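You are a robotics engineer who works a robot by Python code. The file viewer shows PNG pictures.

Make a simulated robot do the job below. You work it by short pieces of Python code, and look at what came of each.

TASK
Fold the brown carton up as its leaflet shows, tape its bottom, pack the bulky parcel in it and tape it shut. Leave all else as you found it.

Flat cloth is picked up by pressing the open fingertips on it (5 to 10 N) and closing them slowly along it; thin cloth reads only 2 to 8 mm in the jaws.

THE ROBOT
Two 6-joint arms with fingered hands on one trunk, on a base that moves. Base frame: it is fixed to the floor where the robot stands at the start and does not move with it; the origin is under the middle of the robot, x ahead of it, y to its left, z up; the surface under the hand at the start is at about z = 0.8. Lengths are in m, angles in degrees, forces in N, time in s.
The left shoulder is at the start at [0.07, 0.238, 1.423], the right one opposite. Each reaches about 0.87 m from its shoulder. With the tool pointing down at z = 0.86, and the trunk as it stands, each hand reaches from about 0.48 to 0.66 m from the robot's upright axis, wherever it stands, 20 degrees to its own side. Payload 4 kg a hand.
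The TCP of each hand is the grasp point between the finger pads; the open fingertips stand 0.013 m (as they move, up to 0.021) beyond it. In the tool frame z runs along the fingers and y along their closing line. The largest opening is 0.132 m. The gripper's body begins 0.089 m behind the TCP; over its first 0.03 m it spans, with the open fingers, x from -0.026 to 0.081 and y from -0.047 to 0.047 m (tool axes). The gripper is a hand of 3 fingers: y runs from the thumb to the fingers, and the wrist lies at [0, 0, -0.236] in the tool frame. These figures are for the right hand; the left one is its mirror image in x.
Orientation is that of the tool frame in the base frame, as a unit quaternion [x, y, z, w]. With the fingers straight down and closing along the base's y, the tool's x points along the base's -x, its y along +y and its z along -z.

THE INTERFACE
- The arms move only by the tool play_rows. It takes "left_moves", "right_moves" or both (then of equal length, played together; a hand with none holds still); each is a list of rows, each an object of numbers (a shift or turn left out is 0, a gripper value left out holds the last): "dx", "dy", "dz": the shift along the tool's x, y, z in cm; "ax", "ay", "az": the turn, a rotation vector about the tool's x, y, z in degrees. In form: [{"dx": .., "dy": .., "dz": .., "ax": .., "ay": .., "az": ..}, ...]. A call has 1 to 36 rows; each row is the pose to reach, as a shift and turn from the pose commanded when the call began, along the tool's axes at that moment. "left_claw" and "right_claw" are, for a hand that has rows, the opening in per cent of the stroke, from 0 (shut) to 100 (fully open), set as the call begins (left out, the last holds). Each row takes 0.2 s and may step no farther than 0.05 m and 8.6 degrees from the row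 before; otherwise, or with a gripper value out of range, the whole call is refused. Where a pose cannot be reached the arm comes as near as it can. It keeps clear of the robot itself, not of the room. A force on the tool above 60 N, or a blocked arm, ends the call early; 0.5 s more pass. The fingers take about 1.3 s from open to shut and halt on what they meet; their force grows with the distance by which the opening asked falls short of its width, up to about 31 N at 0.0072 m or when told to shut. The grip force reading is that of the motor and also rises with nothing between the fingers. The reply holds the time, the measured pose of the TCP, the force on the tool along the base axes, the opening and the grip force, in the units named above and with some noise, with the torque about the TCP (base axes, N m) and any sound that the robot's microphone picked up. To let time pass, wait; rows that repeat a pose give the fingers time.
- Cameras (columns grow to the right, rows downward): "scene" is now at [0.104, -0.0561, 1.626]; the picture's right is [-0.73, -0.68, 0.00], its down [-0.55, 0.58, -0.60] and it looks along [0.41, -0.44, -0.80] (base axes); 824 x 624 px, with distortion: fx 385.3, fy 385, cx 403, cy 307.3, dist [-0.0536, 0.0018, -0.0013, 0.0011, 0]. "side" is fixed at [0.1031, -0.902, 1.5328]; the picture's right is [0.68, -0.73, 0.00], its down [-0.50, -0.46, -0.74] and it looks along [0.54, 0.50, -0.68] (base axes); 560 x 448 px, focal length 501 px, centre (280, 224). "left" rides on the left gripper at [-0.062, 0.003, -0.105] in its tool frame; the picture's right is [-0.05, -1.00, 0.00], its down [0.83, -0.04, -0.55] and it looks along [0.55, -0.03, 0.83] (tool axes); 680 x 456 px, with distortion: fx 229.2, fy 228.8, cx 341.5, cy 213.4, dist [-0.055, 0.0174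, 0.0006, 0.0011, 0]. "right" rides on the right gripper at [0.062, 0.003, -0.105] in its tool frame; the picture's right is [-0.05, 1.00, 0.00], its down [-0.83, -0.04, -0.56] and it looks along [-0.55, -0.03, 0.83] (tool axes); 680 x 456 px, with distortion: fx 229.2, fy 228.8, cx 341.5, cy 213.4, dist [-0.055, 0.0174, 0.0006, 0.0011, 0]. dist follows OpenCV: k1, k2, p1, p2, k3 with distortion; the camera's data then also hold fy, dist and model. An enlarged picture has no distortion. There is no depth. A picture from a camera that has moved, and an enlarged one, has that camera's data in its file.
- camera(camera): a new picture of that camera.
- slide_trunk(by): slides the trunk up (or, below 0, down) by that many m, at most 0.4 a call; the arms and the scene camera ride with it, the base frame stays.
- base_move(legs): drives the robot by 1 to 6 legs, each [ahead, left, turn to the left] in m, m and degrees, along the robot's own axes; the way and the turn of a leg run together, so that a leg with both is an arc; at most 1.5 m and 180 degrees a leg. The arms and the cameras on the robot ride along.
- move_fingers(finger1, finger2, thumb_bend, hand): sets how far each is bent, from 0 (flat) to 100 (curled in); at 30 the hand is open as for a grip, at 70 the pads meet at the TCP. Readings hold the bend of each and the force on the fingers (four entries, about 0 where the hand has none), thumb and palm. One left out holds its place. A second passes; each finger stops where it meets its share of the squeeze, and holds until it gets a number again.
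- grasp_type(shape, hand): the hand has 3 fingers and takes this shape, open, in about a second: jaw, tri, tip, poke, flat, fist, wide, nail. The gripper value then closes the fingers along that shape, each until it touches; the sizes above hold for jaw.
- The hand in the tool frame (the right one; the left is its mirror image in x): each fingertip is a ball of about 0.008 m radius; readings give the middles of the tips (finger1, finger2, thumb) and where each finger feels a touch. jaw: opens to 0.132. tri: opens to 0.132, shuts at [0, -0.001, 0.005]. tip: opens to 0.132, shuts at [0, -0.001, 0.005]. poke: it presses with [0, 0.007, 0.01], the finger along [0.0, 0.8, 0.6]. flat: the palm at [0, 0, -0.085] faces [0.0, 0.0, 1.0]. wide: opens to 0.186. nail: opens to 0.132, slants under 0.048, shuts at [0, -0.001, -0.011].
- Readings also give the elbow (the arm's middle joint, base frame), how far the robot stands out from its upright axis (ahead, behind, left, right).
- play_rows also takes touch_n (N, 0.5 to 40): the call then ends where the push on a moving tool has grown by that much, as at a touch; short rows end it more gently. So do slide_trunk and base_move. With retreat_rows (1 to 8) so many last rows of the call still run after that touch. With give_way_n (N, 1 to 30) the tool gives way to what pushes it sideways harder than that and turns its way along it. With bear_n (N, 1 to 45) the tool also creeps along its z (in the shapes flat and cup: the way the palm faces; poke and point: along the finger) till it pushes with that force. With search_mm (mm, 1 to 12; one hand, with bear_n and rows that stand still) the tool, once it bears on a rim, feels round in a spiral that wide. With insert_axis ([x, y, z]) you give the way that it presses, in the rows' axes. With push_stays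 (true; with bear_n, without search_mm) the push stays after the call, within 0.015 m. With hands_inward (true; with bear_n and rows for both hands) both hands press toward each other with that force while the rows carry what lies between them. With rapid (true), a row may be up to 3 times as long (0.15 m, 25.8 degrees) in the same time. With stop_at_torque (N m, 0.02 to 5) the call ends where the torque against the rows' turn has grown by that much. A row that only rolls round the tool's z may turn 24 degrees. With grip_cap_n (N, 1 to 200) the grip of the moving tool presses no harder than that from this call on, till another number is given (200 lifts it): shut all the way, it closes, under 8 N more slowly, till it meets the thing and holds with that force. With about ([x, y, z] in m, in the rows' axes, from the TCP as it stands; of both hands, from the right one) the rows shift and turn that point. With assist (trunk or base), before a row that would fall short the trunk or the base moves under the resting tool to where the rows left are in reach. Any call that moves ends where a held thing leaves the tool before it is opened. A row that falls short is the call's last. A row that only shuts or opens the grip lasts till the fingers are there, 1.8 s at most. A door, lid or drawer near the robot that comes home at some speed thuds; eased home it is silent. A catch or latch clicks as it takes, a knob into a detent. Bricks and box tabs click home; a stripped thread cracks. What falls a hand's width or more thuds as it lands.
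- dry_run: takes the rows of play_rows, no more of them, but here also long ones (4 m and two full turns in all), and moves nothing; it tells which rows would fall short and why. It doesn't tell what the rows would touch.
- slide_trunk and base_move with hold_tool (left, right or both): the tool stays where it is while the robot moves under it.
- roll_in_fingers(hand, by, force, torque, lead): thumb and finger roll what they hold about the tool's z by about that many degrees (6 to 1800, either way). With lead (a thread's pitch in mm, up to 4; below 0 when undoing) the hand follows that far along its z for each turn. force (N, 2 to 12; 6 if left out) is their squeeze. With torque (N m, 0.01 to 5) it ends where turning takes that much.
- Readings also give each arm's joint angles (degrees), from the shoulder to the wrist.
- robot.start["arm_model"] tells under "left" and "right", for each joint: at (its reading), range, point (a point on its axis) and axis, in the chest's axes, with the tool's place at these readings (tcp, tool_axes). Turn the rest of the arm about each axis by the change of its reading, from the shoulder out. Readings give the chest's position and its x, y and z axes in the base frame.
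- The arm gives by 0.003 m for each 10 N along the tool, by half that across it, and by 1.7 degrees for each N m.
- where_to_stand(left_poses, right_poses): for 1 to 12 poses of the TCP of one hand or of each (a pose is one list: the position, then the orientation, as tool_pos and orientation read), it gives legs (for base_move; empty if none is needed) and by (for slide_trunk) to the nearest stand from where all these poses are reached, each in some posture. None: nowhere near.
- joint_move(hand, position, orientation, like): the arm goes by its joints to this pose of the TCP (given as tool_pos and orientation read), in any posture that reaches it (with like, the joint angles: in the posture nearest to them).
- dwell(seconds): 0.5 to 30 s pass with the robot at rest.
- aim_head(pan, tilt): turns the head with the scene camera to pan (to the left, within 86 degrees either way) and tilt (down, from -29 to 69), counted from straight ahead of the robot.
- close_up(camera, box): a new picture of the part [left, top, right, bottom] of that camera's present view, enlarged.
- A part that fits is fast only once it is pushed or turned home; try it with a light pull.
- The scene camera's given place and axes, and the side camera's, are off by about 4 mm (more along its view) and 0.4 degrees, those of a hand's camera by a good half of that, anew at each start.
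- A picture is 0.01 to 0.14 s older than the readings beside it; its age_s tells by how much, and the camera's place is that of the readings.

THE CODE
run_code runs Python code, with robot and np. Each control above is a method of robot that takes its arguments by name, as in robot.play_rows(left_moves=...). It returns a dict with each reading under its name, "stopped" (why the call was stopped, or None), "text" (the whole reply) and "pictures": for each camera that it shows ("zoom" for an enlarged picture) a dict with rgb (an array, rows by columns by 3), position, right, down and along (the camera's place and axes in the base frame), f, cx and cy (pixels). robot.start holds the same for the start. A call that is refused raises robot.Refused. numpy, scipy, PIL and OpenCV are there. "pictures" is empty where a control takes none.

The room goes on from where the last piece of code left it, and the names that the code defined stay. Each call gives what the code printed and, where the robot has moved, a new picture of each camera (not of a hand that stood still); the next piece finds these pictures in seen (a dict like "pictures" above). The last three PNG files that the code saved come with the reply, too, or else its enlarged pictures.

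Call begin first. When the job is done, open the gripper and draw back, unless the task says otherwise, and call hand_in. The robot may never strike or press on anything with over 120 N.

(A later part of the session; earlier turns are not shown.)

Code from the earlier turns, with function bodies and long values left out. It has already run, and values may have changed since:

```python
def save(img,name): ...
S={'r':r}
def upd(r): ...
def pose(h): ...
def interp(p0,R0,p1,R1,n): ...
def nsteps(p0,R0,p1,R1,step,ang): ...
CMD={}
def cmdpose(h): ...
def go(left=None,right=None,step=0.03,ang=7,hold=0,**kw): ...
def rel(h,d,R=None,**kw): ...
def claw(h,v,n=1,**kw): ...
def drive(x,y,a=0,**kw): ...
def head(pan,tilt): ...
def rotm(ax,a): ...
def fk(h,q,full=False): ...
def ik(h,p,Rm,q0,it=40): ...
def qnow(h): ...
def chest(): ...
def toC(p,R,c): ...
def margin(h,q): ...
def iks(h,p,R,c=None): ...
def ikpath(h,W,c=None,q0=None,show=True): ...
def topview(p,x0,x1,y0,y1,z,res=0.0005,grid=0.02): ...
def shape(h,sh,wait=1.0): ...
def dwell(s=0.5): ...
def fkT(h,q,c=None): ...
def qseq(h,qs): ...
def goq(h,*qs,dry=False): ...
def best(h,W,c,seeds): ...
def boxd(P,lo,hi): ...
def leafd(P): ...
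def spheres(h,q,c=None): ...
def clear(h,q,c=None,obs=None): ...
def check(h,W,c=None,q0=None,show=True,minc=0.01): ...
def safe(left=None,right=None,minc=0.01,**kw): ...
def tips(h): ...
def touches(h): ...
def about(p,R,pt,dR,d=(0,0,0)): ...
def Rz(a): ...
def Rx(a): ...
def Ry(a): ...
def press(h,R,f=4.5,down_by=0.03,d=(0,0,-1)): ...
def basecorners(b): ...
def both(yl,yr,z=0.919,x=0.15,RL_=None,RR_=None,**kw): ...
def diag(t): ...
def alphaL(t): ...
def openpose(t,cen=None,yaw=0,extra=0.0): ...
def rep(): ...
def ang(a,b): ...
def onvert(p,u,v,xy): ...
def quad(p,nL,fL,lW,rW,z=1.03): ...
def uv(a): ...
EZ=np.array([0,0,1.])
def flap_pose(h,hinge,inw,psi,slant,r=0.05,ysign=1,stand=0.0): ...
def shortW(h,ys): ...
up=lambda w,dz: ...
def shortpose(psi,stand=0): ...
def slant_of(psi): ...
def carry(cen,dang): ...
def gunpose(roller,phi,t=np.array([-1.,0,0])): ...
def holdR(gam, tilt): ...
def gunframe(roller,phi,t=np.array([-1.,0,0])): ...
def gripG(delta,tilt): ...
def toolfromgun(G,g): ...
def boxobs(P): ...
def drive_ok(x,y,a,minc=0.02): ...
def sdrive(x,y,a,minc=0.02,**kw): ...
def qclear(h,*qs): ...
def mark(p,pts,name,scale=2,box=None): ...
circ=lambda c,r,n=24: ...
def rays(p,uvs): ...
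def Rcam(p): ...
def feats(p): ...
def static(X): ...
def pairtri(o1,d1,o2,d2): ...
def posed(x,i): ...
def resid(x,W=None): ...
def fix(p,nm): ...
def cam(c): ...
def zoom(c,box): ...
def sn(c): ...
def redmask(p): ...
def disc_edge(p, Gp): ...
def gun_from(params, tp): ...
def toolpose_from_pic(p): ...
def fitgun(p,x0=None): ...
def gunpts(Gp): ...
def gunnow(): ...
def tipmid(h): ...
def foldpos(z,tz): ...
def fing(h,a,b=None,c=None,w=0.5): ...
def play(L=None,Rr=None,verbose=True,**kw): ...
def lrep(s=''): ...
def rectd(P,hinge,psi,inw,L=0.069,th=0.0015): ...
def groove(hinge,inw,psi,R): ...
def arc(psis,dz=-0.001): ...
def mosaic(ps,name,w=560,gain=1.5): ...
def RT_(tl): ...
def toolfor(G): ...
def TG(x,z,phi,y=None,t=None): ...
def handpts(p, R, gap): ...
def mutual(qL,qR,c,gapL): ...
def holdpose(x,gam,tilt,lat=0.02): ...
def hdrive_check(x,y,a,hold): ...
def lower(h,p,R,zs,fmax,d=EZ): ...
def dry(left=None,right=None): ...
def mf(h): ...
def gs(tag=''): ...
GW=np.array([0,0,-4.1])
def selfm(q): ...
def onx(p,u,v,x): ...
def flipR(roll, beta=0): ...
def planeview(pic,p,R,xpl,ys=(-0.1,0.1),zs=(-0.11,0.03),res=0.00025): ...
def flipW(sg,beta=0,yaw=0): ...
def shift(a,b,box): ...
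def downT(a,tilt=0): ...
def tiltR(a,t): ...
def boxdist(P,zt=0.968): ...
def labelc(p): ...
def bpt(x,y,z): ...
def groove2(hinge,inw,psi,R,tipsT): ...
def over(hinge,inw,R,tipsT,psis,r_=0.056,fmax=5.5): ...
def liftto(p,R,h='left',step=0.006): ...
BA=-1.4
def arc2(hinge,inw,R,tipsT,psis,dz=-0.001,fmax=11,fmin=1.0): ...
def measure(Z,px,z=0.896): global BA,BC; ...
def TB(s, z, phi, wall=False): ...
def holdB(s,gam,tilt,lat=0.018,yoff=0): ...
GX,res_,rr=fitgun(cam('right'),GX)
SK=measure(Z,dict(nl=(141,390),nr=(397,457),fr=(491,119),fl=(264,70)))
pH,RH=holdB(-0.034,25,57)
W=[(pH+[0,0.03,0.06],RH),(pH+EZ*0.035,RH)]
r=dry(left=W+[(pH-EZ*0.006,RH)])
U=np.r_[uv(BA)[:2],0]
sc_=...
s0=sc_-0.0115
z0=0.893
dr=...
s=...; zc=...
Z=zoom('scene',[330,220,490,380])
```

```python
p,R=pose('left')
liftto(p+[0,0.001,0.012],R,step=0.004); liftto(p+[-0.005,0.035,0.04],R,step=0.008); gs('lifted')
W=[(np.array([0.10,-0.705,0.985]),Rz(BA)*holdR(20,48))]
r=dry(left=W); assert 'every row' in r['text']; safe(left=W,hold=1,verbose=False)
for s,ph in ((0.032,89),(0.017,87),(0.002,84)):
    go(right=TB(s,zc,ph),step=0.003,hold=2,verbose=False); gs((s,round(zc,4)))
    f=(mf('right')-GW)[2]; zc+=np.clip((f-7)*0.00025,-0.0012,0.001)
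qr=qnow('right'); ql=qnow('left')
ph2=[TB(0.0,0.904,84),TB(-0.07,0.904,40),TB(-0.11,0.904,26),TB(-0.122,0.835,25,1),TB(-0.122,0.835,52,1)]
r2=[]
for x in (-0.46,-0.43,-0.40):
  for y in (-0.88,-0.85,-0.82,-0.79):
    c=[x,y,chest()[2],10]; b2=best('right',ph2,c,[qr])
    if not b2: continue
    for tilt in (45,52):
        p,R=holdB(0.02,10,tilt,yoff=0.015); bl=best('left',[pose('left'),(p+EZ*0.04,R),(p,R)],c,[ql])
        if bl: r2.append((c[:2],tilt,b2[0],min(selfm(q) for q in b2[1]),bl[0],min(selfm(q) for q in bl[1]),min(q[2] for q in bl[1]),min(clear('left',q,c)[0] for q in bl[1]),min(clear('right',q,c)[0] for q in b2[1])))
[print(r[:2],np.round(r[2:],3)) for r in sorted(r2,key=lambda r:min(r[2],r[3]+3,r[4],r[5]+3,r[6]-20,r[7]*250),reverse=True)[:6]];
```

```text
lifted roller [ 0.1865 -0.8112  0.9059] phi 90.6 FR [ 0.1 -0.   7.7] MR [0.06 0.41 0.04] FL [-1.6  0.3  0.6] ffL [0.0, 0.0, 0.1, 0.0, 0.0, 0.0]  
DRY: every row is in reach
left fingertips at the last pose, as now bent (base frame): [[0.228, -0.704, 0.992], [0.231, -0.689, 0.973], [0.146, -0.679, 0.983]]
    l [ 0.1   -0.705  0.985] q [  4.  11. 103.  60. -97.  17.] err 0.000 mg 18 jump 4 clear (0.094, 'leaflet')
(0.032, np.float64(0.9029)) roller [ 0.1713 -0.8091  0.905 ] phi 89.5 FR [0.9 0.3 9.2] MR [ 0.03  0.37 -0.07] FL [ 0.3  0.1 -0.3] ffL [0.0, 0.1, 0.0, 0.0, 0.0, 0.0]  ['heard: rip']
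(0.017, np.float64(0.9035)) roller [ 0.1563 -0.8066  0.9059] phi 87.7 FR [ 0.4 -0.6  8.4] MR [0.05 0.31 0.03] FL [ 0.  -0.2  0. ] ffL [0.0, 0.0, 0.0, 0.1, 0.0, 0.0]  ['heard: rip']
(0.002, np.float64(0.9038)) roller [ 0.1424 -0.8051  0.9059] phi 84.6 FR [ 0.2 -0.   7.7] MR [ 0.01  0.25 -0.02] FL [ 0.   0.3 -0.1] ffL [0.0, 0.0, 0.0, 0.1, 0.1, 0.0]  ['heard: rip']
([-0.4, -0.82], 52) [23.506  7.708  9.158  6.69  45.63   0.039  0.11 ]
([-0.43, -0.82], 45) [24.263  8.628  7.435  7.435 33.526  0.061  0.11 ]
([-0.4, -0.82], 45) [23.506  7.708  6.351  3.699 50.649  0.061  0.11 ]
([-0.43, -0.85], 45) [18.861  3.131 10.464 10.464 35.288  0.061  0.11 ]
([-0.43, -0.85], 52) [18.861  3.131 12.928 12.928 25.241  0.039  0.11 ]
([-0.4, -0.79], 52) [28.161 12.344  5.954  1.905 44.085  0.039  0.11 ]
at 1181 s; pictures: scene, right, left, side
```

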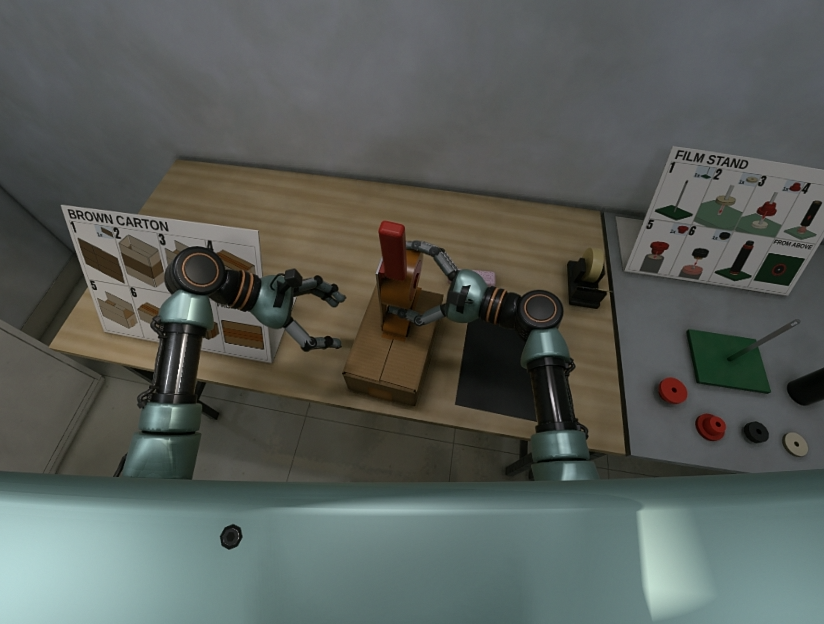

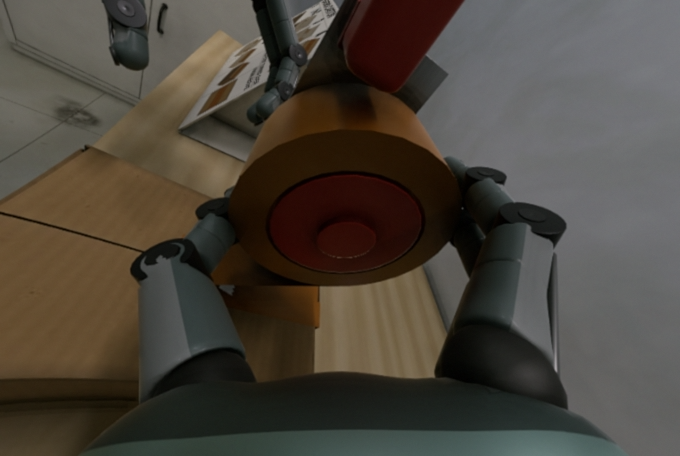

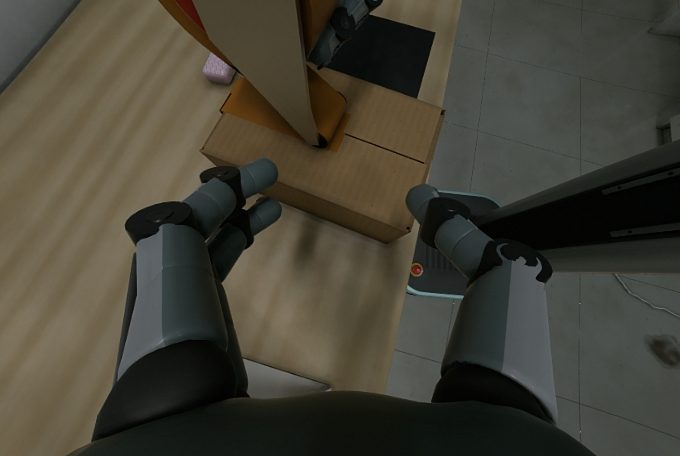

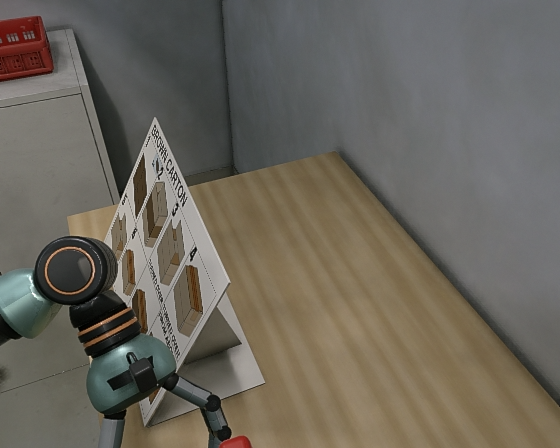

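```python
assert hdrive_check(-0.425,-0.825,10.1,['left','right'])
drive(-0.425,-0.825,10.1,hold_tool='both'); dwell(0.6); gs('moved')
r=dry(right=ph2[1:]); assert 'every row' in r['text']
for s,ph in ((0.0,84),(-0.015,76),(-0.03,67),(-0.045,58),(-0.06,49),(-0.075,40),(-0.09,33)):
    go(right=TB(s,zc,ph),step=0.003,ang=2,hold=2,verbose=False); gs((s,round(zc,4)))
    f=(mf('right')-GW)[2]; zc+=np.clip((f-7)*0.00025,-0.0012,0.001)
pH3,RH3=holdB(0.022,10,47,yoff=0.018)
W=[(pH3+[0,0.03,0.05],RH3),(pH3+EZ*0.014,RH3)]
ok,qs=check('left',W); r=dry(left=W+[(pH3-EZ*0.007,RH3)]); m_=mutual(qs[-1],qnow('right'),chest(),0.068); print(m_)
assert ok and 'every row' in r['text'] and m_>0.012
go(left=W,step=0.015,hold=1,verbose=False)
lower('left',pH3,RH3,[0.005,0.001,-0.002,-0.0035,-0.005,-0.006,-0.007,-0.008],12)
gs()
```

```text
{'left': [0.094, 17.08, 0.0], 'right': [0.186, 19.068, 0.0]} {'left': [21.0, -5.0, 81.0, 43.0, -95.0, 12.0], 'right': [17.0, 9.0, 70.0, 90.0, -68.0, -40.0]}
 L p[ 0.0994 -0.7062  0.9851] z[ 0.18 -0.72 -0.67] y[0.97 0.24 0.01] F[0.1 0.3 0.3] M[-0.01  0.02 -0.01] gap 0.0687 g 0.1 ff [0.0, 0.0, 0.0, 0.1, 0.1, 0.0] q[20.2, -5.6, 0.0, 82.9, 42.8, -95.3, 12.3]
 R p[ 0.1849 -0.8133  1.018 ] z[ 0.26  0.95 -0.16] y[ 0.75 -0.09  0.65] F[-0.7  1.4  3.7] M[ 0.08  0.35 -0.05] gap 0.097 g 31.2 ff [12.2, 19.2, 0.0, 0.0, 28.8, 0.0] q[15.9, 9.3, 0.0, 72.6, 89.7, -67.6, -38.9]
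  t 1184.2 base [-0.422 -0.825  9.9  ] chest z 1.3908 stopped: None ['right_touch: [[0.0098, 0.0524, 0.0057], [-0.0116, 0.0533, 0.0048], [-0.0017, -0.0511, 0.0049]]']
moved roller [ 0.1399 -0.8054  0.9052] phi 85.2 FR [-0.3  0.4  6.1] MR [ 0.03  0.18 -0.01] FL [ 0.2 -0.2  0.3] ffL [0.1, 0.1, 0.0, 0.1, 0.0, 0.0]  
DRY: every row is in reach
right fingertips at the last pose, as now bent (base frame): [[0.065, -0.719, 1.011], [0.083, -0.734, 1.006], [0.046, -0.711, 0.899]]
(0.0, np.float64(0.904)) roller [ 0.1403 -0.8073  0.9061] phi 83.9 FR [ 0.  -0.2  6.5] MR [-0.01  0.26  0.02] FL [ 0.   0.1 -0.1] ffL [0.0, 0.1, 0.1, 0.1, 0.1, 0.0]  
(-0.015, np.float64(0.9039)) roller [ 0.1267 -0.8046  0.9059] phi 75.7 FR [ 0.8 -0.1  7.6] MR [-0.    0.08  0.  ] FL [-0.2 -0.1 -0.6] ffL [0.0, 0.1, 0.0, 0.0, 0.0, 0.0]  
(-0.03, np.float64(0.904)) roller [ 0.1111 -0.802   0.906 ] phi 66.6 FR [ 0.5 -0.5  6.9] MR [-0.03 -0.07 -0.04] FL [ 0.  -0.4 -0.5] ffL [0.0, 0.0, 0.0, 0.0, 0.1, 0.0]  ['heard: rip']
(-0.045, np.float64(0.904)) roller [ 0.0952 -0.8003  0.9052] phi 57.5 FR [ 0.3 -0.2  6.4] MR [-0.01 -0.2  -0.04] FL [-0.3 -0.2 -0.1] ffL [0.0, 0.1, 0.0, 0.1, 0.1, 0.0]  ['heard: rip']
(-0.06, np.float64(0.9039)) roller [ 0.0833 -0.8013  0.9051] phi 48.1 FR [ 0.2 -0.3  5. ] MR [ 0.05 -0.23  0.  ] FL [-0.3  0.2  0. ] ffL [0.0, 0.0, 0.1, 0.0, 0.0, 0.1]  ['heard: rip']
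(-0.075, np.float64(0.9034)) roller [ 0.0678 -0.7967  0.9034] phi 39.7 FR [0.1 0.1 7.9] MR [ 0.03 -0.49  0.  ] FL [-0.  -0.7 -0. ] ffL [0.1, 0.1, 0.2, 0.0, 0.0, 0.1]  ['heard: rip']
(-0.09, np.float64(0.9036)) roller [ 0.0511 -0.795   0.9041] phi 32.8 FR [0.5 0.3 6.2] MR [-0.03 -0.5   0.  ] FL [-0.   0.1  0. ] ffL [0.1, 0.0, 0.1, 0.0, 0.1, 0.1]  ['heard: rip']
    l [ 0.163 -0.761  0.961] q [ 36. -11.  53.  37. -85.  -4.] err 0.000 mg 12 jump 8 clear (0.054, 'leaflet')
    l [ 0.163 -0.791  0.925] q [ 38. -14.  42.  37. -77.  -7.] err 0.000 mg 9 jump 4 clear (0.053, 'leaflet')
DRY: every row is in reach
left fingertips at the last pose, as now bent (base frame): [[0.247, -0.813, 0.915], [0.254, -0.799, 0.897], [0.171, -0.775, 0.899]]
0.028812310508296333
0.005 [ 0.1643 -0.793   0.9161] [ 0.2  0.1 -0. ] [0.0, 0.0, 0.0, 0.1, 0.0, 0.1]
0.001 [ 0.1618 -0.7908  0.9127] [-0.5 -0.1 -0.1] [0.0, 0.0, 0.0, 0.0, 0.1, 0.0]
-0.002 [ 0.1641 -0.7907  0.9112] [-1.6  0.2  6.1] [0.0, 2.4, 0.0, 0.0, 3.7, 0.1]
-0.0035 [ 0.1644 -0.7908  0.911 ] [-2.5  1.   8.2] [0.0, 3.0, 0.0, 0.0, 5.1, 0.0]
-0.005 [ 0.164  -0.7905  0.911 ] [-2.5 -0.   9.7] [0.0, 4.0, 0.1, 0.0, 6.5, 0.1]
-0.006 [ 0.1646 -0.7906  0.9109] [-2.2  1.  11.8] [0.1, 4.7, 0.1, 0.1, 6.9, 0.1]
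  !! off left 0.0082 0.4
-0.007 [ 0.1652 -0.7897  0.9123] [-2.8  1.1 14.2] [0.0, 7.1, 0.1, 0.0, 6.7, 0.1]
 roller [ 0.0498 -0.7954  0.904 ] phi 32.7 FR [ 0.1 -0.4  5.3] MR [ 0.02 -0.39 -0.03] FL [-2.8  1.1 14.2] ffL [0.0, 7.1, 0.1, 0.0, 6.7, 0.1]
at 1213 s; pictures: scene, right, left, side
```

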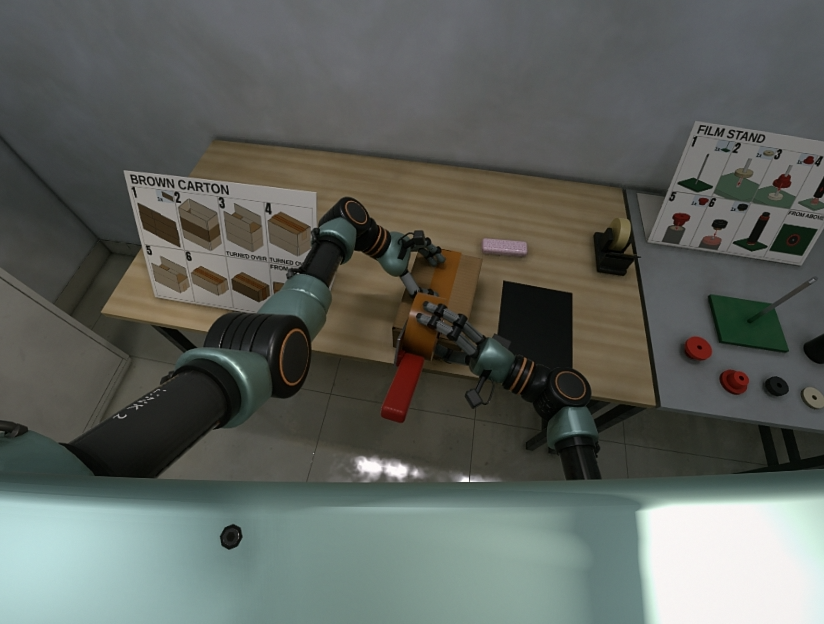

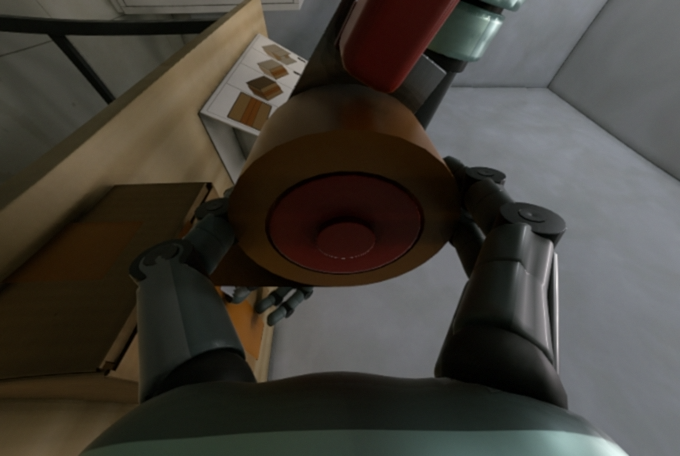

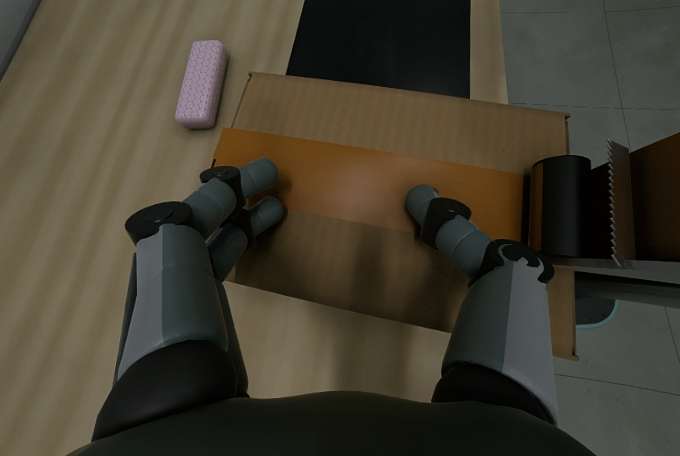

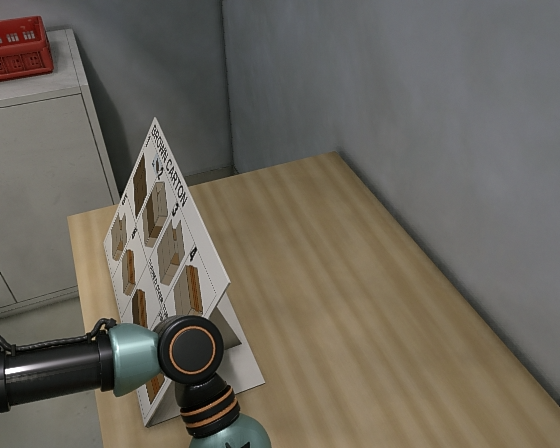

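```python
for s,ph in ((-0.10,29),(-0.1085,26)):
    go(right=TB(s,zc,ph),step=0.003,ang=2,hold=2,verbose=False); gs((s,round(zc,4)))
dr=0; s0=-0.1095; z0=zc-0.0125
for th in (20,40,60,80,90):
    a=np.radians(th); r_=0.0125-0.001*th/90+dr
    go(right=TB(s0-r_*np.sin(a),z0+r_*np.cos(a),25,th>45),step=0.002,hold=2,verbose=False); gs('arc%d %.4f'%(th,dr))
    f=(mf('right')-GW)@(-U*np.sin(a)+EZ*np.cos(a)); dr+=np.clip((f-4.0)*0.0003,-0.001,0.001)
sc_=s0-0.0115-dr
for z in (0.884,0.877,0.870,0.863,0.856,0.849,0.842):
    go(right=TB(sc_,z,25,1),step=0.002,hold=2,verbose=False); gs((z,round(sc_,4)))
    f=-(mf('right')-GW)@U; sc_-=np.clip((f-4.2)*0.0003,-0.001,0.001)
    if 'snap' in S['r']['text']: break
```

```text
(-0.1, np.float64(0.9034)) roller [ 0.04   -0.7955  0.9039] phi 29.4 FR [0.1 0.3 5.2] MR [-0.02 -0.37 -0.03] FL [-0.6  2.2 14.1] ffL [0.1, 4.2, 0.0, 0.0, 9.5, 0.1]  
(-0.1085, np.float64(0.9034)) roller [ 0.0316 -0.7942  0.9038] phi 26.5 FR [ 0.2 -0.1  4.2] MR [ 0.02 -0.4   0.01] FL [ 0.2  0.9 13.6] ffL [0.0, 4.6, 0.1, 0.0, 8.4, 0.0]  
arc20 0.0000 roller [ 0.0264 -0.794   0.9024] phi 25.5 FR [-1.9 -0.5  3.8] MR [ 0.05 -0.12  0.05] FL [ 0.5  1.5 13.5] ffL [0.1, 3.8, 0.1, 0.0, 9.4, 0.1]  
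arc40 0.0001 roller [ 0.0239 -0.7937  0.8995] phi 25.9 FR [-0.4  0.5  0.4] MR [-0.06 -0.05  0.02] FL [-0.1  1.2 13.4] ffL [0.1, 4.7, 0.0, 0.0, 8.9, 0.0]  
arc60 -0.0009 roller [ 0.0215 -0.7933  0.8973] phi 25.4 FR [-2.4  0.5  4.3] MR [ 0.02 -0.18  0.02] FL [ 0.6  1.6 13.2] ffL [0.1, 4.4, 0.0, 0.1, 8.5, 0.1]  
arc80 -0.0009 roller [ 0.0168 -0.7928  0.8905] phi 26.4 FR [-5.3  0.2  2.3] MR [0.02 0.29 0.02] FL [ 0.2  0.8 12.4] ffL [0.0, 3.6, 0.1, 0.0, 9.8, 0.0]  ['heard: rip']
arc90 -0.0004 roller [ 0.0168 -0.7921  0.8883] phi 26.4 FR [-3.8  0.1  0.4] MR [0.02 0.26 0.03] FL [-0.4  1.2 13.3] ffL [0.0, 4.6, 0.1, 0.0, 8.9, 0.1]  
(0.884, np.float64(-0.1206)) roller [ 0.0176 -0.7931  0.881 ] phi 26.4 FR [-3.6  0.4  0.4] MR [-0.02  0.34  0.01] FL [-0.8  0.4 12.5] ffL [0.1, 4.5, 0.0, 0.1, 8.5, 0.1]  
(0.877, np.float64(-0.1204)) roller [ 0.0171 -0.7936  0.8739] phi 26.4 FR [-3.8  0.4  0.4] MR [0.02 0.37 0.07] FL [-0.9  1.4 13.5] ffL [0.0, 4.0, 0.0, 0.0, 9.9, 0.0]  ['heard: rip']
(0.87, np.float64(-0.1203)) roller [ 0.0169 -0.7929  0.867 ] phi 26.3 FR [-3.8  0.5  0.2] MR [0.03 0.31 0.04] FL [-0.9  1.  13.2] ffL [0.1, 5.0, 0.0, 0.1, 8.0, 0.0]  
(0.863, np.float64(-0.1202)) roller [ 0.0165 -0.7919  0.8594] phi 26.3 FR [-3.6  0.2  0.4] MR [0.   0.19 0.02] FL [-1.2  1.7 14.3] ffL [0.1, 5.7, 0.0, 0.0, 8.1, 0.0]  
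(0.856, np.float64(-0.12)) roller [ 0.0167 -0.793   0.8517] phi 26.3 FR [-4.1 -0.1  0.2] MR [ 0.02  0.29 -0.02] FL [-0.9  1.2 13.4] ffL [0.1, 3.6, 0.1, 0.0, 10.1, 0.0]  ['heard: rip']
(0.849, np.float64(-0.12)) roller [ 0.0169 -0.7926  0.8467] phi 26.3 FR [-4.2  0.4  0.6] MR [0.   0.34 0.03] FL [-0.1  1.3 13.2] ffL [0.0, 4.4, 0.1, 0.1, 9.0, 0.0]  
(0.842, np.float64(-0.12)) roller [ 0.017  -0.7928  0.8375] phi 26.3 FR [-3.2  0.1  0.4] MR [0.01 0.28 0.01] FL [-0.4  1.6 13.2] ffL [0.1, 4.8, 0.0, 0.1, 8.4, 0.1]  ['heard: snap, rip']
at 1233 s; pictures: scene, right, side
```

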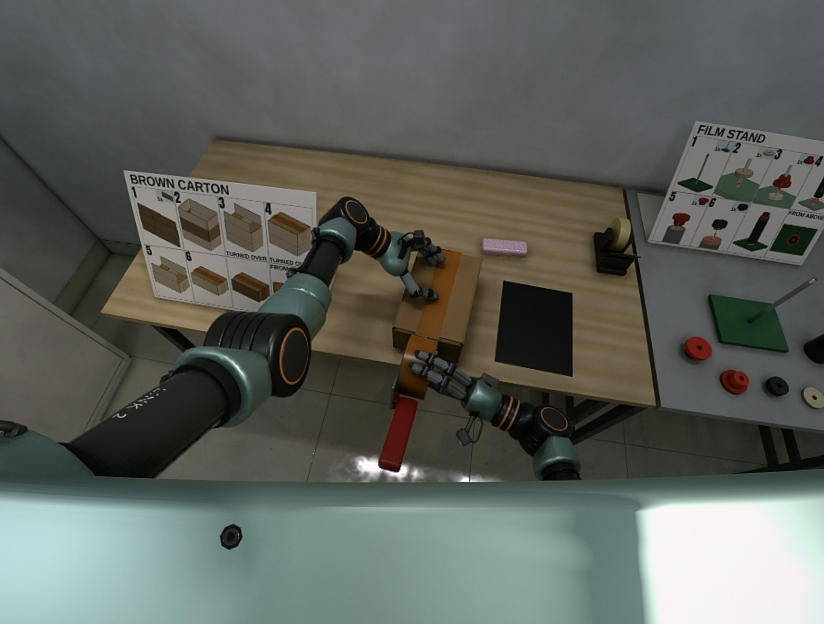

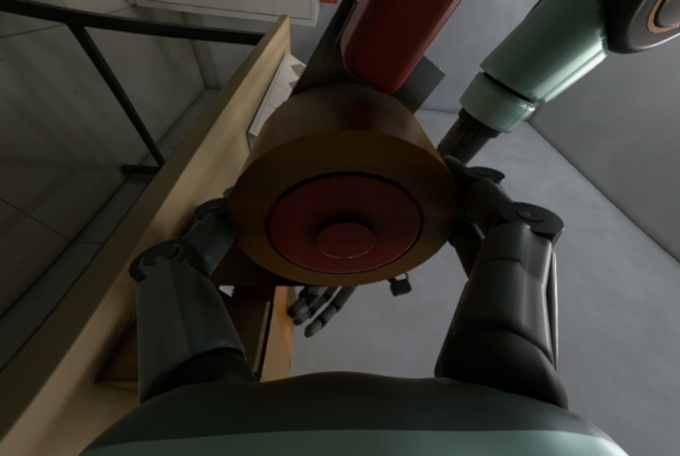

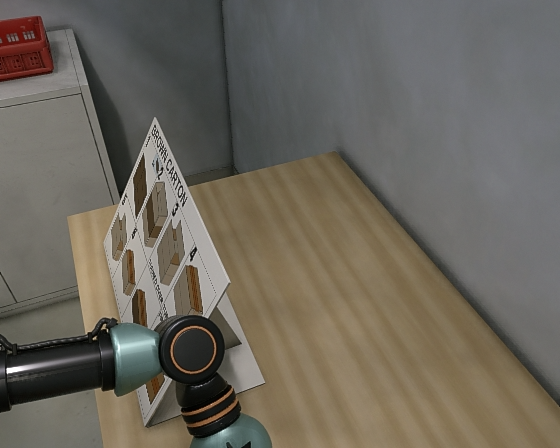

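```python
for ph in (31,37,42,46,49,52):
    go(right=TB(sc_,0.842,ph,1),step=0.003,ang=2,hold=2,verbose=False); gs((ph,round(sc_,4)))
    f=-(mf('right')-GW)@U; sc_-=np.clip((f-3.5)*0.0003,-0.001,0.002)
    if 'snap' in S['r']['text']: break
cut='snap' in S['r']['text']
assert cut
go(right=TB(-0.14,0.843,ph,1),step=0.003,hold=2,verbose=False); gs('off')
W=[toolfor(gunframe([-0.01,-0.81,0.90],50,-uv(SK))),toolfor(gunframe([0.02,-0.98,0.96],70,-uv(SK)))]
r=dry(right=W); assert 'every row' in r['text']; safe(right=W,step=0.02,hold=1,verbose=False); gs()
p,R=pose('left'); liftto(p+[0,0.005,0.025],R,step=0.004)
safe(left=[(np.array([0.12,-0.71,1.0]),Rz(BA)*holdR(20,42))],hold=2,verbose=False)
Z=zoom('scene',[370,240,510,385]); save(np.clip(Z['rgb']*1.8,0,255).astype('u1'),'a.png')
Z2=zoom('scene',[385,320,465,375]); save(np.clip(Z2['rgb']*3,0,255).astype('u1'),'b.png')
```

```text
(31, np.float64(-0.1197)) roller [ 0.0169 -0.7936  0.8393] phi 32.3 FR [-3.7  0.3  0.6] MR [0.04 0.36 0.  ] FL [-0.3  1.5 14.2] ffL [0.1, 4.5, 0.1, 0.1, 9.2, 0.0]  ['heard: rip']
(37, np.float64(-0.1197)) roller [ 0.0165 -0.7941  0.839 ] phi 38.7 FR [-4.5  0.5  0.5] MR [0.06 0.39 0.  ] FL [-0.   1.4 13.6] ffL [0.0, 4.1, 0.0, 0.0, 9.3, 0.0]  ['heard: rip']
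(42, np.float64(-0.1201)) roller [ 0.0166 -0.7935  0.8389] phi 43.5 FR [-3.1  0.  -0.2] MR [0.02 0.29 0.  ] FL [-0.1  1.2 13.5] ffL [0.2, 5.5, 0.1, 0.0, 8.1, 0.0]  
(46, np.float64(-0.1199)) roller [ 0.0152 -0.7941  0.8399] phi 47.5 FR [-3.7 -0.1  0.3] MR [-0.02  0.38  0.04] FL [-0.1  1.  13.5] ffL [0.0, 4.8, 0.1, 0.1, 8.5, 0.0]  ['heard: rip']
(49, np.float64(-0.12)) roller [ 0.0163 -0.7928  0.8391] phi 50.4 FR [-4.1 -0.4  0.8] MR [-0.01  0.3   0.01] FL [-0.5  1.8 12.9] ffL [0.0, 3.6, 0.0, 0.0, 10.0, 0.0]  ['heard: snap']
off roller [-0.0002 -0.7907  0.8424] phi 49.6 FR [-0.1  0.1 -0.3] MR [-0.05 -0.01 -0.01] FL [-1.2  1.1 14.2] ffL [0.0, 6.9, 0.0, 0.1, 6.4, 0.2]  
DRY: every row is in reach
right fingertips at the last pose, as now bent (base frame): [[0.04, -0.918, 1.132], [0.055, -0.931, 1.119], [-0.01, -0.892, 1.033]]
    r [-0.038 -0.811  1.019] q [-25.   7. 109.  96. -60. -80.] err 0.000 mg 26 jump 4 clear (0.148, 'table')
    r [ 0.034 -0.984  1.081] q [-23.  53. 105. 141. -52. -67.] err 0.000 mg 23 jump 5 clear (0.195, 'table')
 roller [ 0.0209 -0.9807  0.9586] phi 70.5 FR [-0.6  0.3  0.8] MR [-0.04 -0.03 -0.01] FL [-2.2  2.1 14.8] ffL [0.0, 6.0, 0.1, 0.0, 8.2, 0.0]  
    l [ 0.12 -0.71  1.  ] q [ 26.  -9.  80.  34. -98.  15.] err 0.000 mg 10 jump 8 clear (0.064, 'leaflet')
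at 1250 s; pictures: scene, right, left, side, a.png, b.png
```

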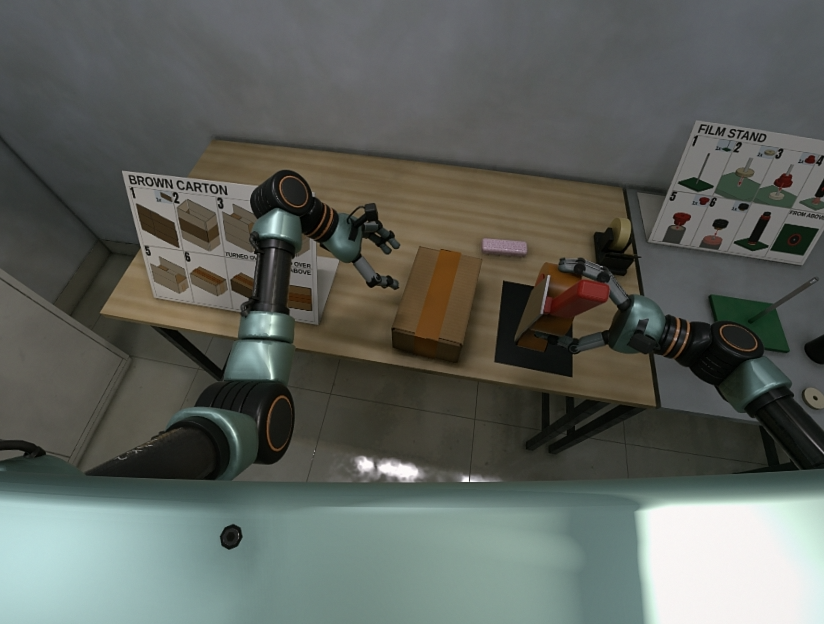

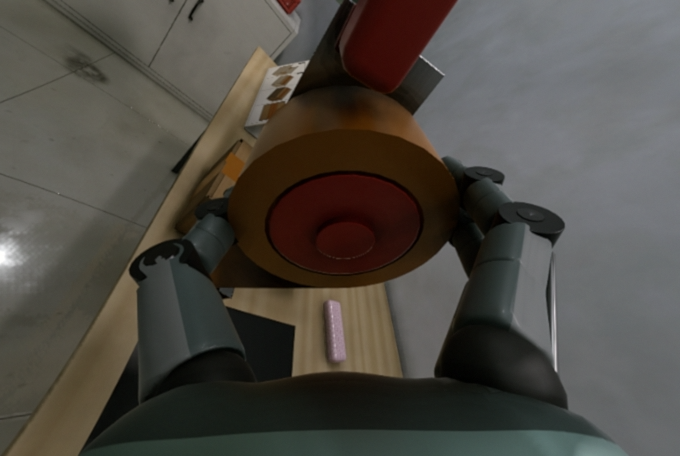

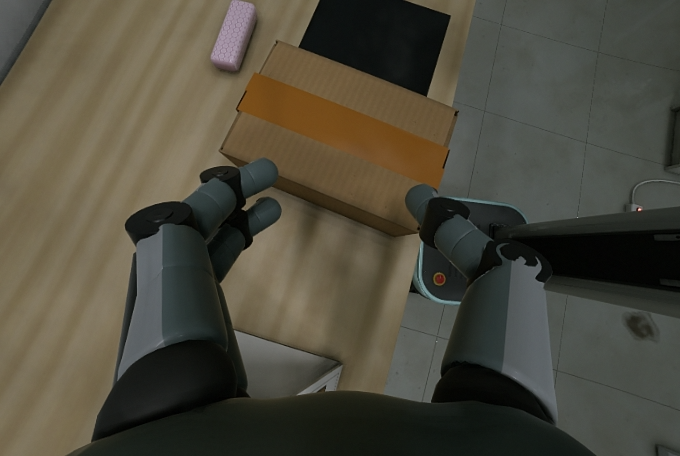

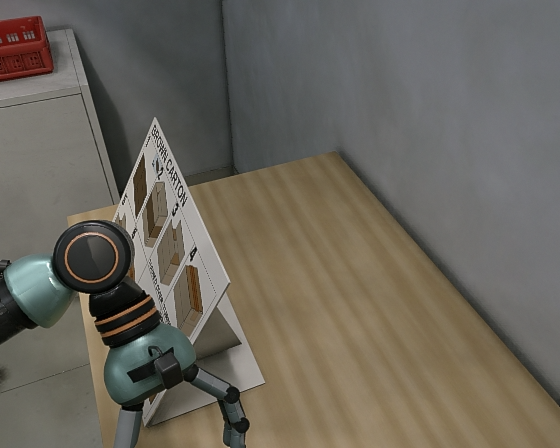

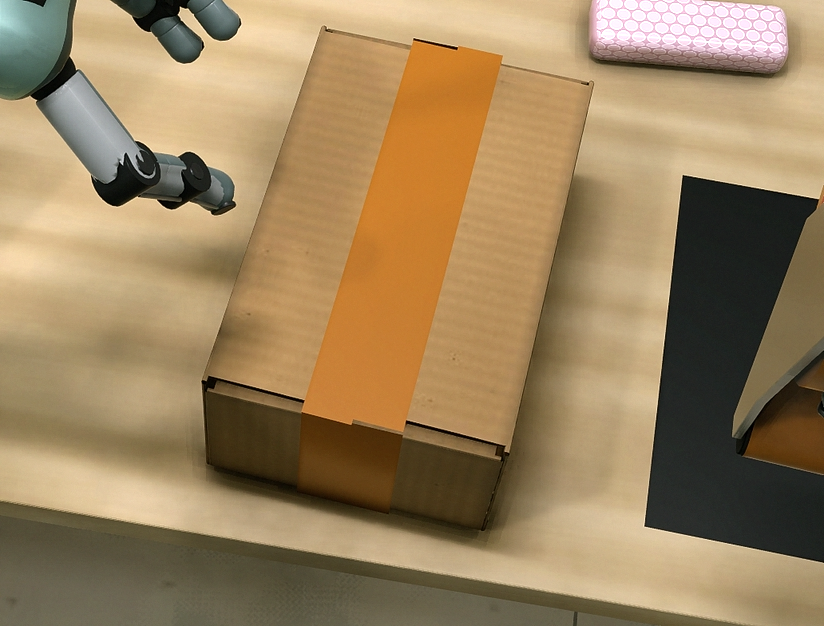

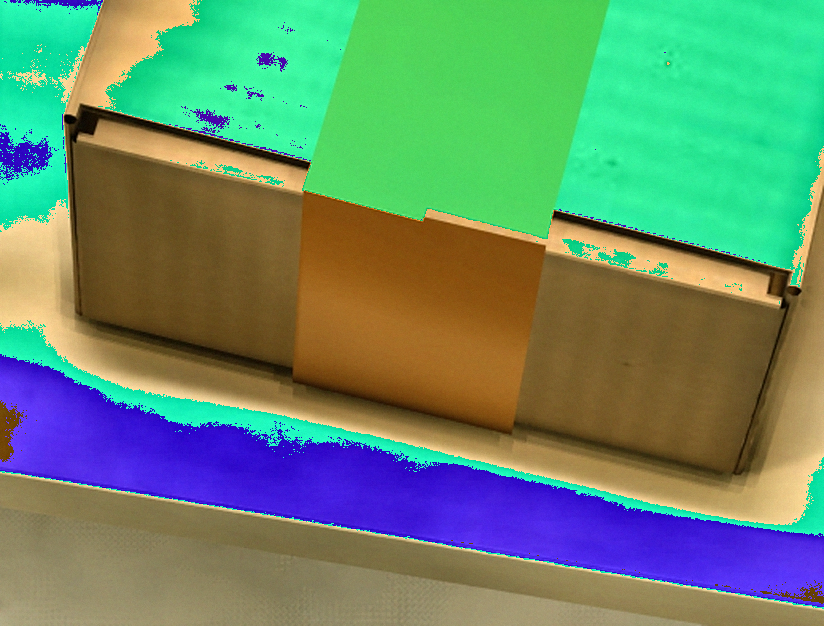

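```python
SK=measure(Z,dict(nl=(203,380),nr=(509,455),fr=(594,82),fl=(322,26)),z=0.895)
assert hdrive_check(-0.315,-0.90,10,['left'])
drive(-0.315,-0.90,10,hold_tool='left')
GX,res_,rr=fitgun(cam('right'),GX); print(GX.round(2),res_,rr)
W=[toolfor(gunframe([0.22,-0.95,0.965],85,-uv(SK))),TB(0.15,0.955,93,1)]
path=[TB(0.135,0.843,93,1),TB(0.122,0.843,93,1),TB(0.122,0.895,93,1),TB(0.112,0.906,90),TB(0.05,0.906,90),TB(0.0,0.906,84)]
ok,_=check('right',W+path); r=dry(right=W+path); assert ok and 'every row' in r['text']
go(right=W,step=0.02,hold=3,verbose=False); gs()
Z=zoom('scene',[330,130,530,330]); mark(Z,gunpts(gunnow()),'a.png',scale=1)
```

```text
nl [ 0.0382 -0.7221  0.895 ]
nr [ 0.0246 -0.8668  0.895 ]
fr [ 0.2438 -0.8901  0.895 ]
fl [ 0.2562 -0.745   0.895 ]
centre [ 0.1407 -0.806   0.895 ] angle -6.0 end-wall normal -5.1 size 0.2198302468502034 0.14546940127458471
{'left': [0.098, 11.486, 0.0], 'right': [0.218, 22.7, 0.0]} {'left': [9.0, 7.0, 104.0, 51.0, -103.0, 20.0], 'right': [-23.0, 53.0, 105.0, 141.0, -52.0, -67.0]}
 L p[ 0.1168 -0.7102  1.0006] z[ 0.16 -0.65 -0.74] y[ 0.97  0.24 -0.  ] F[ 0.4 -0.5  0.4] M[ 0.01 -0.    0.  ] gap 0.0678 g 0.2 ff [0.0, 0.0, 0.0, 0.1, 0.0, 0.0] q[8.8, 6.3, 0.0, 104.5, 50.3, -103.4, 20.0]
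 R p[ 0.1438 -1.0591  1.0788] z[ 0.27  0.96 -0.11] y[ 0.58 -0.07  0.81] F[ 0.1  0.4 -4.2] M[ 0.01 -0.05 -0.01] gap 0.0966 g 31.4 ff [11.8, 16.6, 0.0, 0.1, 30.8, 0.1] q[-23.1, 52.7, 0.0, 104.9, 141.2, -51.8, -67.4]
  t 1253.1 base [-0.318 -0.898 10.   ] chest z 1.3896 stopped: None ['right_touch: [[0.0096, 0.053, 0.0058], [-0.011, 0.0524, 0.0051], [-0.0008, -0.0524, 0.005]]']
[  1.53 -11.48  -0.14  -5.53   1.58  -0.06] 0.34285653736209487 37.37305128911964
    r [ 0.264 -0.957  1.079] q [ 11.  22.  85. 102. -70. -32.] err 0.000 mg 30 jump 7 clear (0.161, 'disp')
    r [ 0.35  -0.83   1.062] q [ 32.   3.  55.  85. -70. -32.] err 0.000 mg 26 jump 5 clear (0.155, 'disp')
    r [ 0.335 -0.829  0.95 ] q [ 47.   2.   7.  97. -69. -68.] err 0.004 mg 5 jump 19 clear (0.094, 'disp')
    r [ 0.322 -0.828  0.95 ] q [ 170.    4.    2.  104.  -60. -172.] err 1.517 mg 0 jump 123 clear (0.561, 'table')
    r [ 0.322 -0.828  1.002] q [ 170.   14.    2.   63.  -43. -172.] err 1.464 mg 0 jump 59 clear (0.561, 'table')
    r [ 0.306 -0.827  1.016] q [ 170.   23.    2.   97. -115. -172.] err 1.561 mg 0 jump 80 clear (0.561, 'table')
    r [ 0.244 -0.82   1.016] q [  11.   -0.   79.  -98.   67. -172.] err 1.556 mg 0 jump 159 clear (0.171, 'table')
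    r [ 0.183 -0.814  1.021] q [  -1.   -3.   93. -101.   66. -172.] err 0.234 mg 0 jump 4 clear (0.171, 'table')
DRY: every row is in reach
right fingertips at the last pose, as now bent (base frame): [[0.251, -0.829, 1.067], [0.264, -0.84, 1.05], [0.184, -0.79, 0.983]]
Traceback (most recent call last):
  File "code191", line 7, in <module>
    ok,_=check('right',W+path); r=dry(right=W+path); assert ok and 'every row' in r['text']
                                                            ^^^^^^^^^^^^^^^^^^^^^^^^^^^^^^^
AssertionError
at 1253 s; pictures: scene, right, side
```

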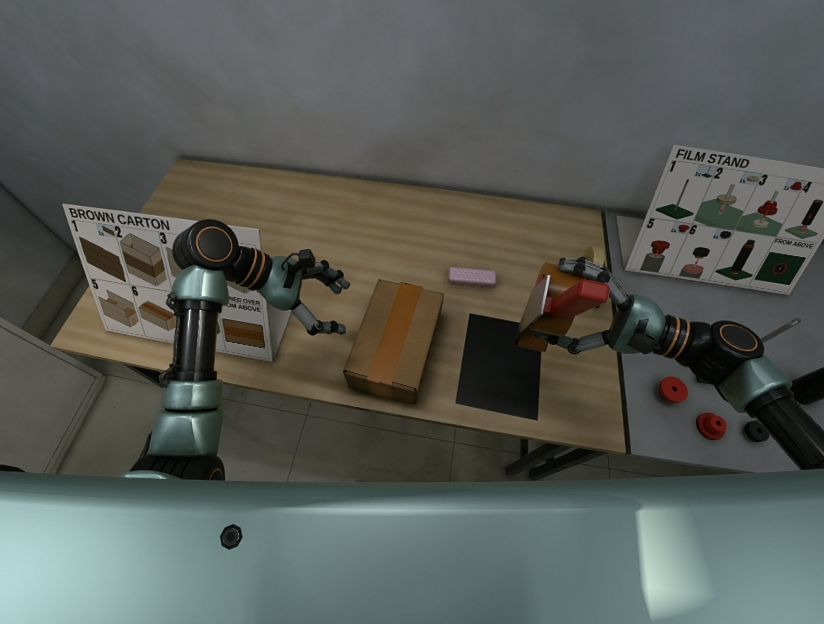

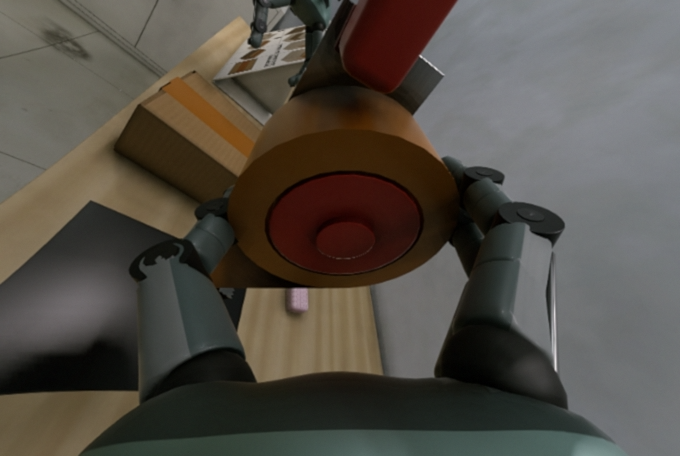

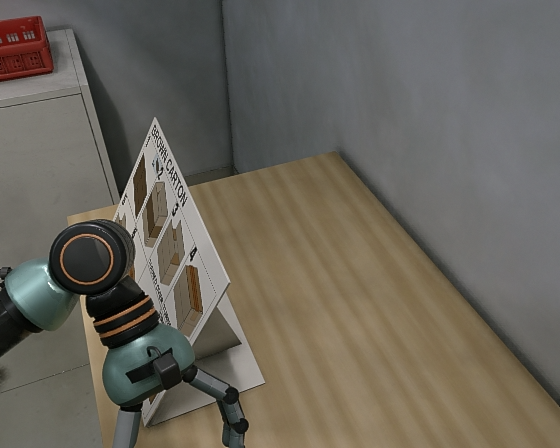

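```python
upd(robot.slide_trunk(by=1.365-chest()[2])); CMD.clear()
W=[toolfor(gunframe([0.22,-0.95,0.965],85,-uv(SK))),TB(0.15,0.955,92,1)]
path=[TB(0.135,0.843,92,1),TB(0.122,0.843,92,1),TB(0.122,0.895,92,1),TB(0.112,0.906,90),TB(0.05,0.906,90),TB(0.0,0.906,84)]
ok,_=check('right',W+path); r=dry(right=W+path); assert ok and 'every row' in r['text']
go(right=W,step=0.02,hold=3,verbose=False); gs()
Z=zoom('scene',[330,120,530,320]); mark(Z,gunpts(gunnow()),'a.png',scale=1)
pH,RH=holdB(-0.034,25,57)
W=[(pH+[0,0.03,0.06],RH),(pH+EZ*0.015,RH)]
r=dry(left=W+[(pH-EZ*0.008,RH)]); assert 'every row' in r['text']
safe(left=W,step=0.02,hold=2,verbose=False)
assert np.linalg.norm(pose('left')[0]-W[-1][0])<0.005
lower('left',pH,RH,[0.004,0.0,-0.002,-0.004,-0.0055,-0.007,-0.008],13)
```

```text
r [ 0.264 -0.957  1.079] q [ 11.  23.  88. 101. -69. -28.] err 0.000 mg 30 jump 7 clear (0.16, 'disp')
    r [ 0.348 -0.83   1.063] q [ 32.   3.  61.  84. -70. -28.] err 0.000 mg 26 jump 5 clear (0.156, 'disp')
    r [ 0.333 -0.829  0.951] q [ 36.   2.  32.  92. -69. -54.] err 0.000 mg 25 jump 8 clear (0.093, 'disp')
    r [ 0.32  -0.827  0.951] q [ 32.   2.  40.  91. -68. -50.] err 0.000 mg 25 jump 8 clear (0.098, 'disp')
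    r [ 0.32  -0.827  1.003] q [ 27.   2.  57.  86. -69. -37.] err 0.000 mg 25 jump 7 clear (0.107, 'disp')
    r [ 0.306 -0.827  1.016] q [ 22.   2.  66.  84. -67. -34.] err 0.000 mg 25 jump 9 clear (0.143, 'disp')
    r [ 0.244 -0.82   1.016] q [ 11.   0.  83.  80. -67. -29.] err 0.000 mg 23 jump 5 clear (0.15, 'disp')
    r [ 0.183 -0.814  1.021] q [ -1.  -3.  96.  77. -67. -33.] err 0.000 mg 20 jump 4 clear (0.179, 'table')
DRY: every row is in reach
right fingertips at the last pose, as now bent (base frame): [[0.253, -0.83, 1.067], [0.265, -0.841, 1.05], [0.185, -0.791, 0.983]]
 roller [ 0.2888 -0.8237  0.9561] phi 92.1 FR [-0.  -0.  -0.1] MR [-0.01 -0.04  0.01] FL [ 0.1 -0.1 -0.1] ffL [0.0, 0.0, 0.0, 0.0, 0.0, 0.0]  
DRY: every row is in reach
left fingertips at the last pose, as now bent (base frame): [[0.193, -0.792, 0.915], [0.197, -0.779, 0.895], [0.111, -0.776, 0.896]]
    l [ 0.106 -0.772  0.971] q [ -3.   1. 109.  55. -88.  13.] err 0.000 mg 16 jump 4 clear (0.096, 'leaflet')
    l [ 0.106 -0.802  0.926] q [ -5.  -5. 102.  50. -84.   5.] err 0.000 mg 18 jump 3 clear (0.118, 'leaflet')
0.004 [ 0.1077 -0.8011  0.9157] [-0.2  0.2  0. ] [0.0, 0.0, 0.0, 0.1, 0.2, 0.0]
0.0 [ 0.1048 -0.8036  0.9106] [ 0.4 -0.5  1.9] [0.1, 0.3, 0.0, 0.1, 2.5, 0.0]
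-0.002 [ 0.1051 -0.8033  0.9107] [0.  0.2 6.5] [0.1, 3.1, 0.0, 0.0, 4.2, 0.0]
-0.004 [ 0.1063 -0.8023  0.9115] [-1.   0.8  9.3] [0.0, 3.9, 0.0, 0.0, 5.4, 0.0]
-0.0055 [ 0.1058 -0.8022  0.9114] [-1.2  0.9 12.9] [0.1, 4.3, 0.0, 0.1, 9.3, 0.1]
-0.007 [ 0.1057 -0.8038  0.9112] [-1.5  1.  15. ] [0.1, 6.1, 0.0, 0.1, 9.2, 0.0]
at 1268 s; pictures: scene, right, left, side, a.png
```

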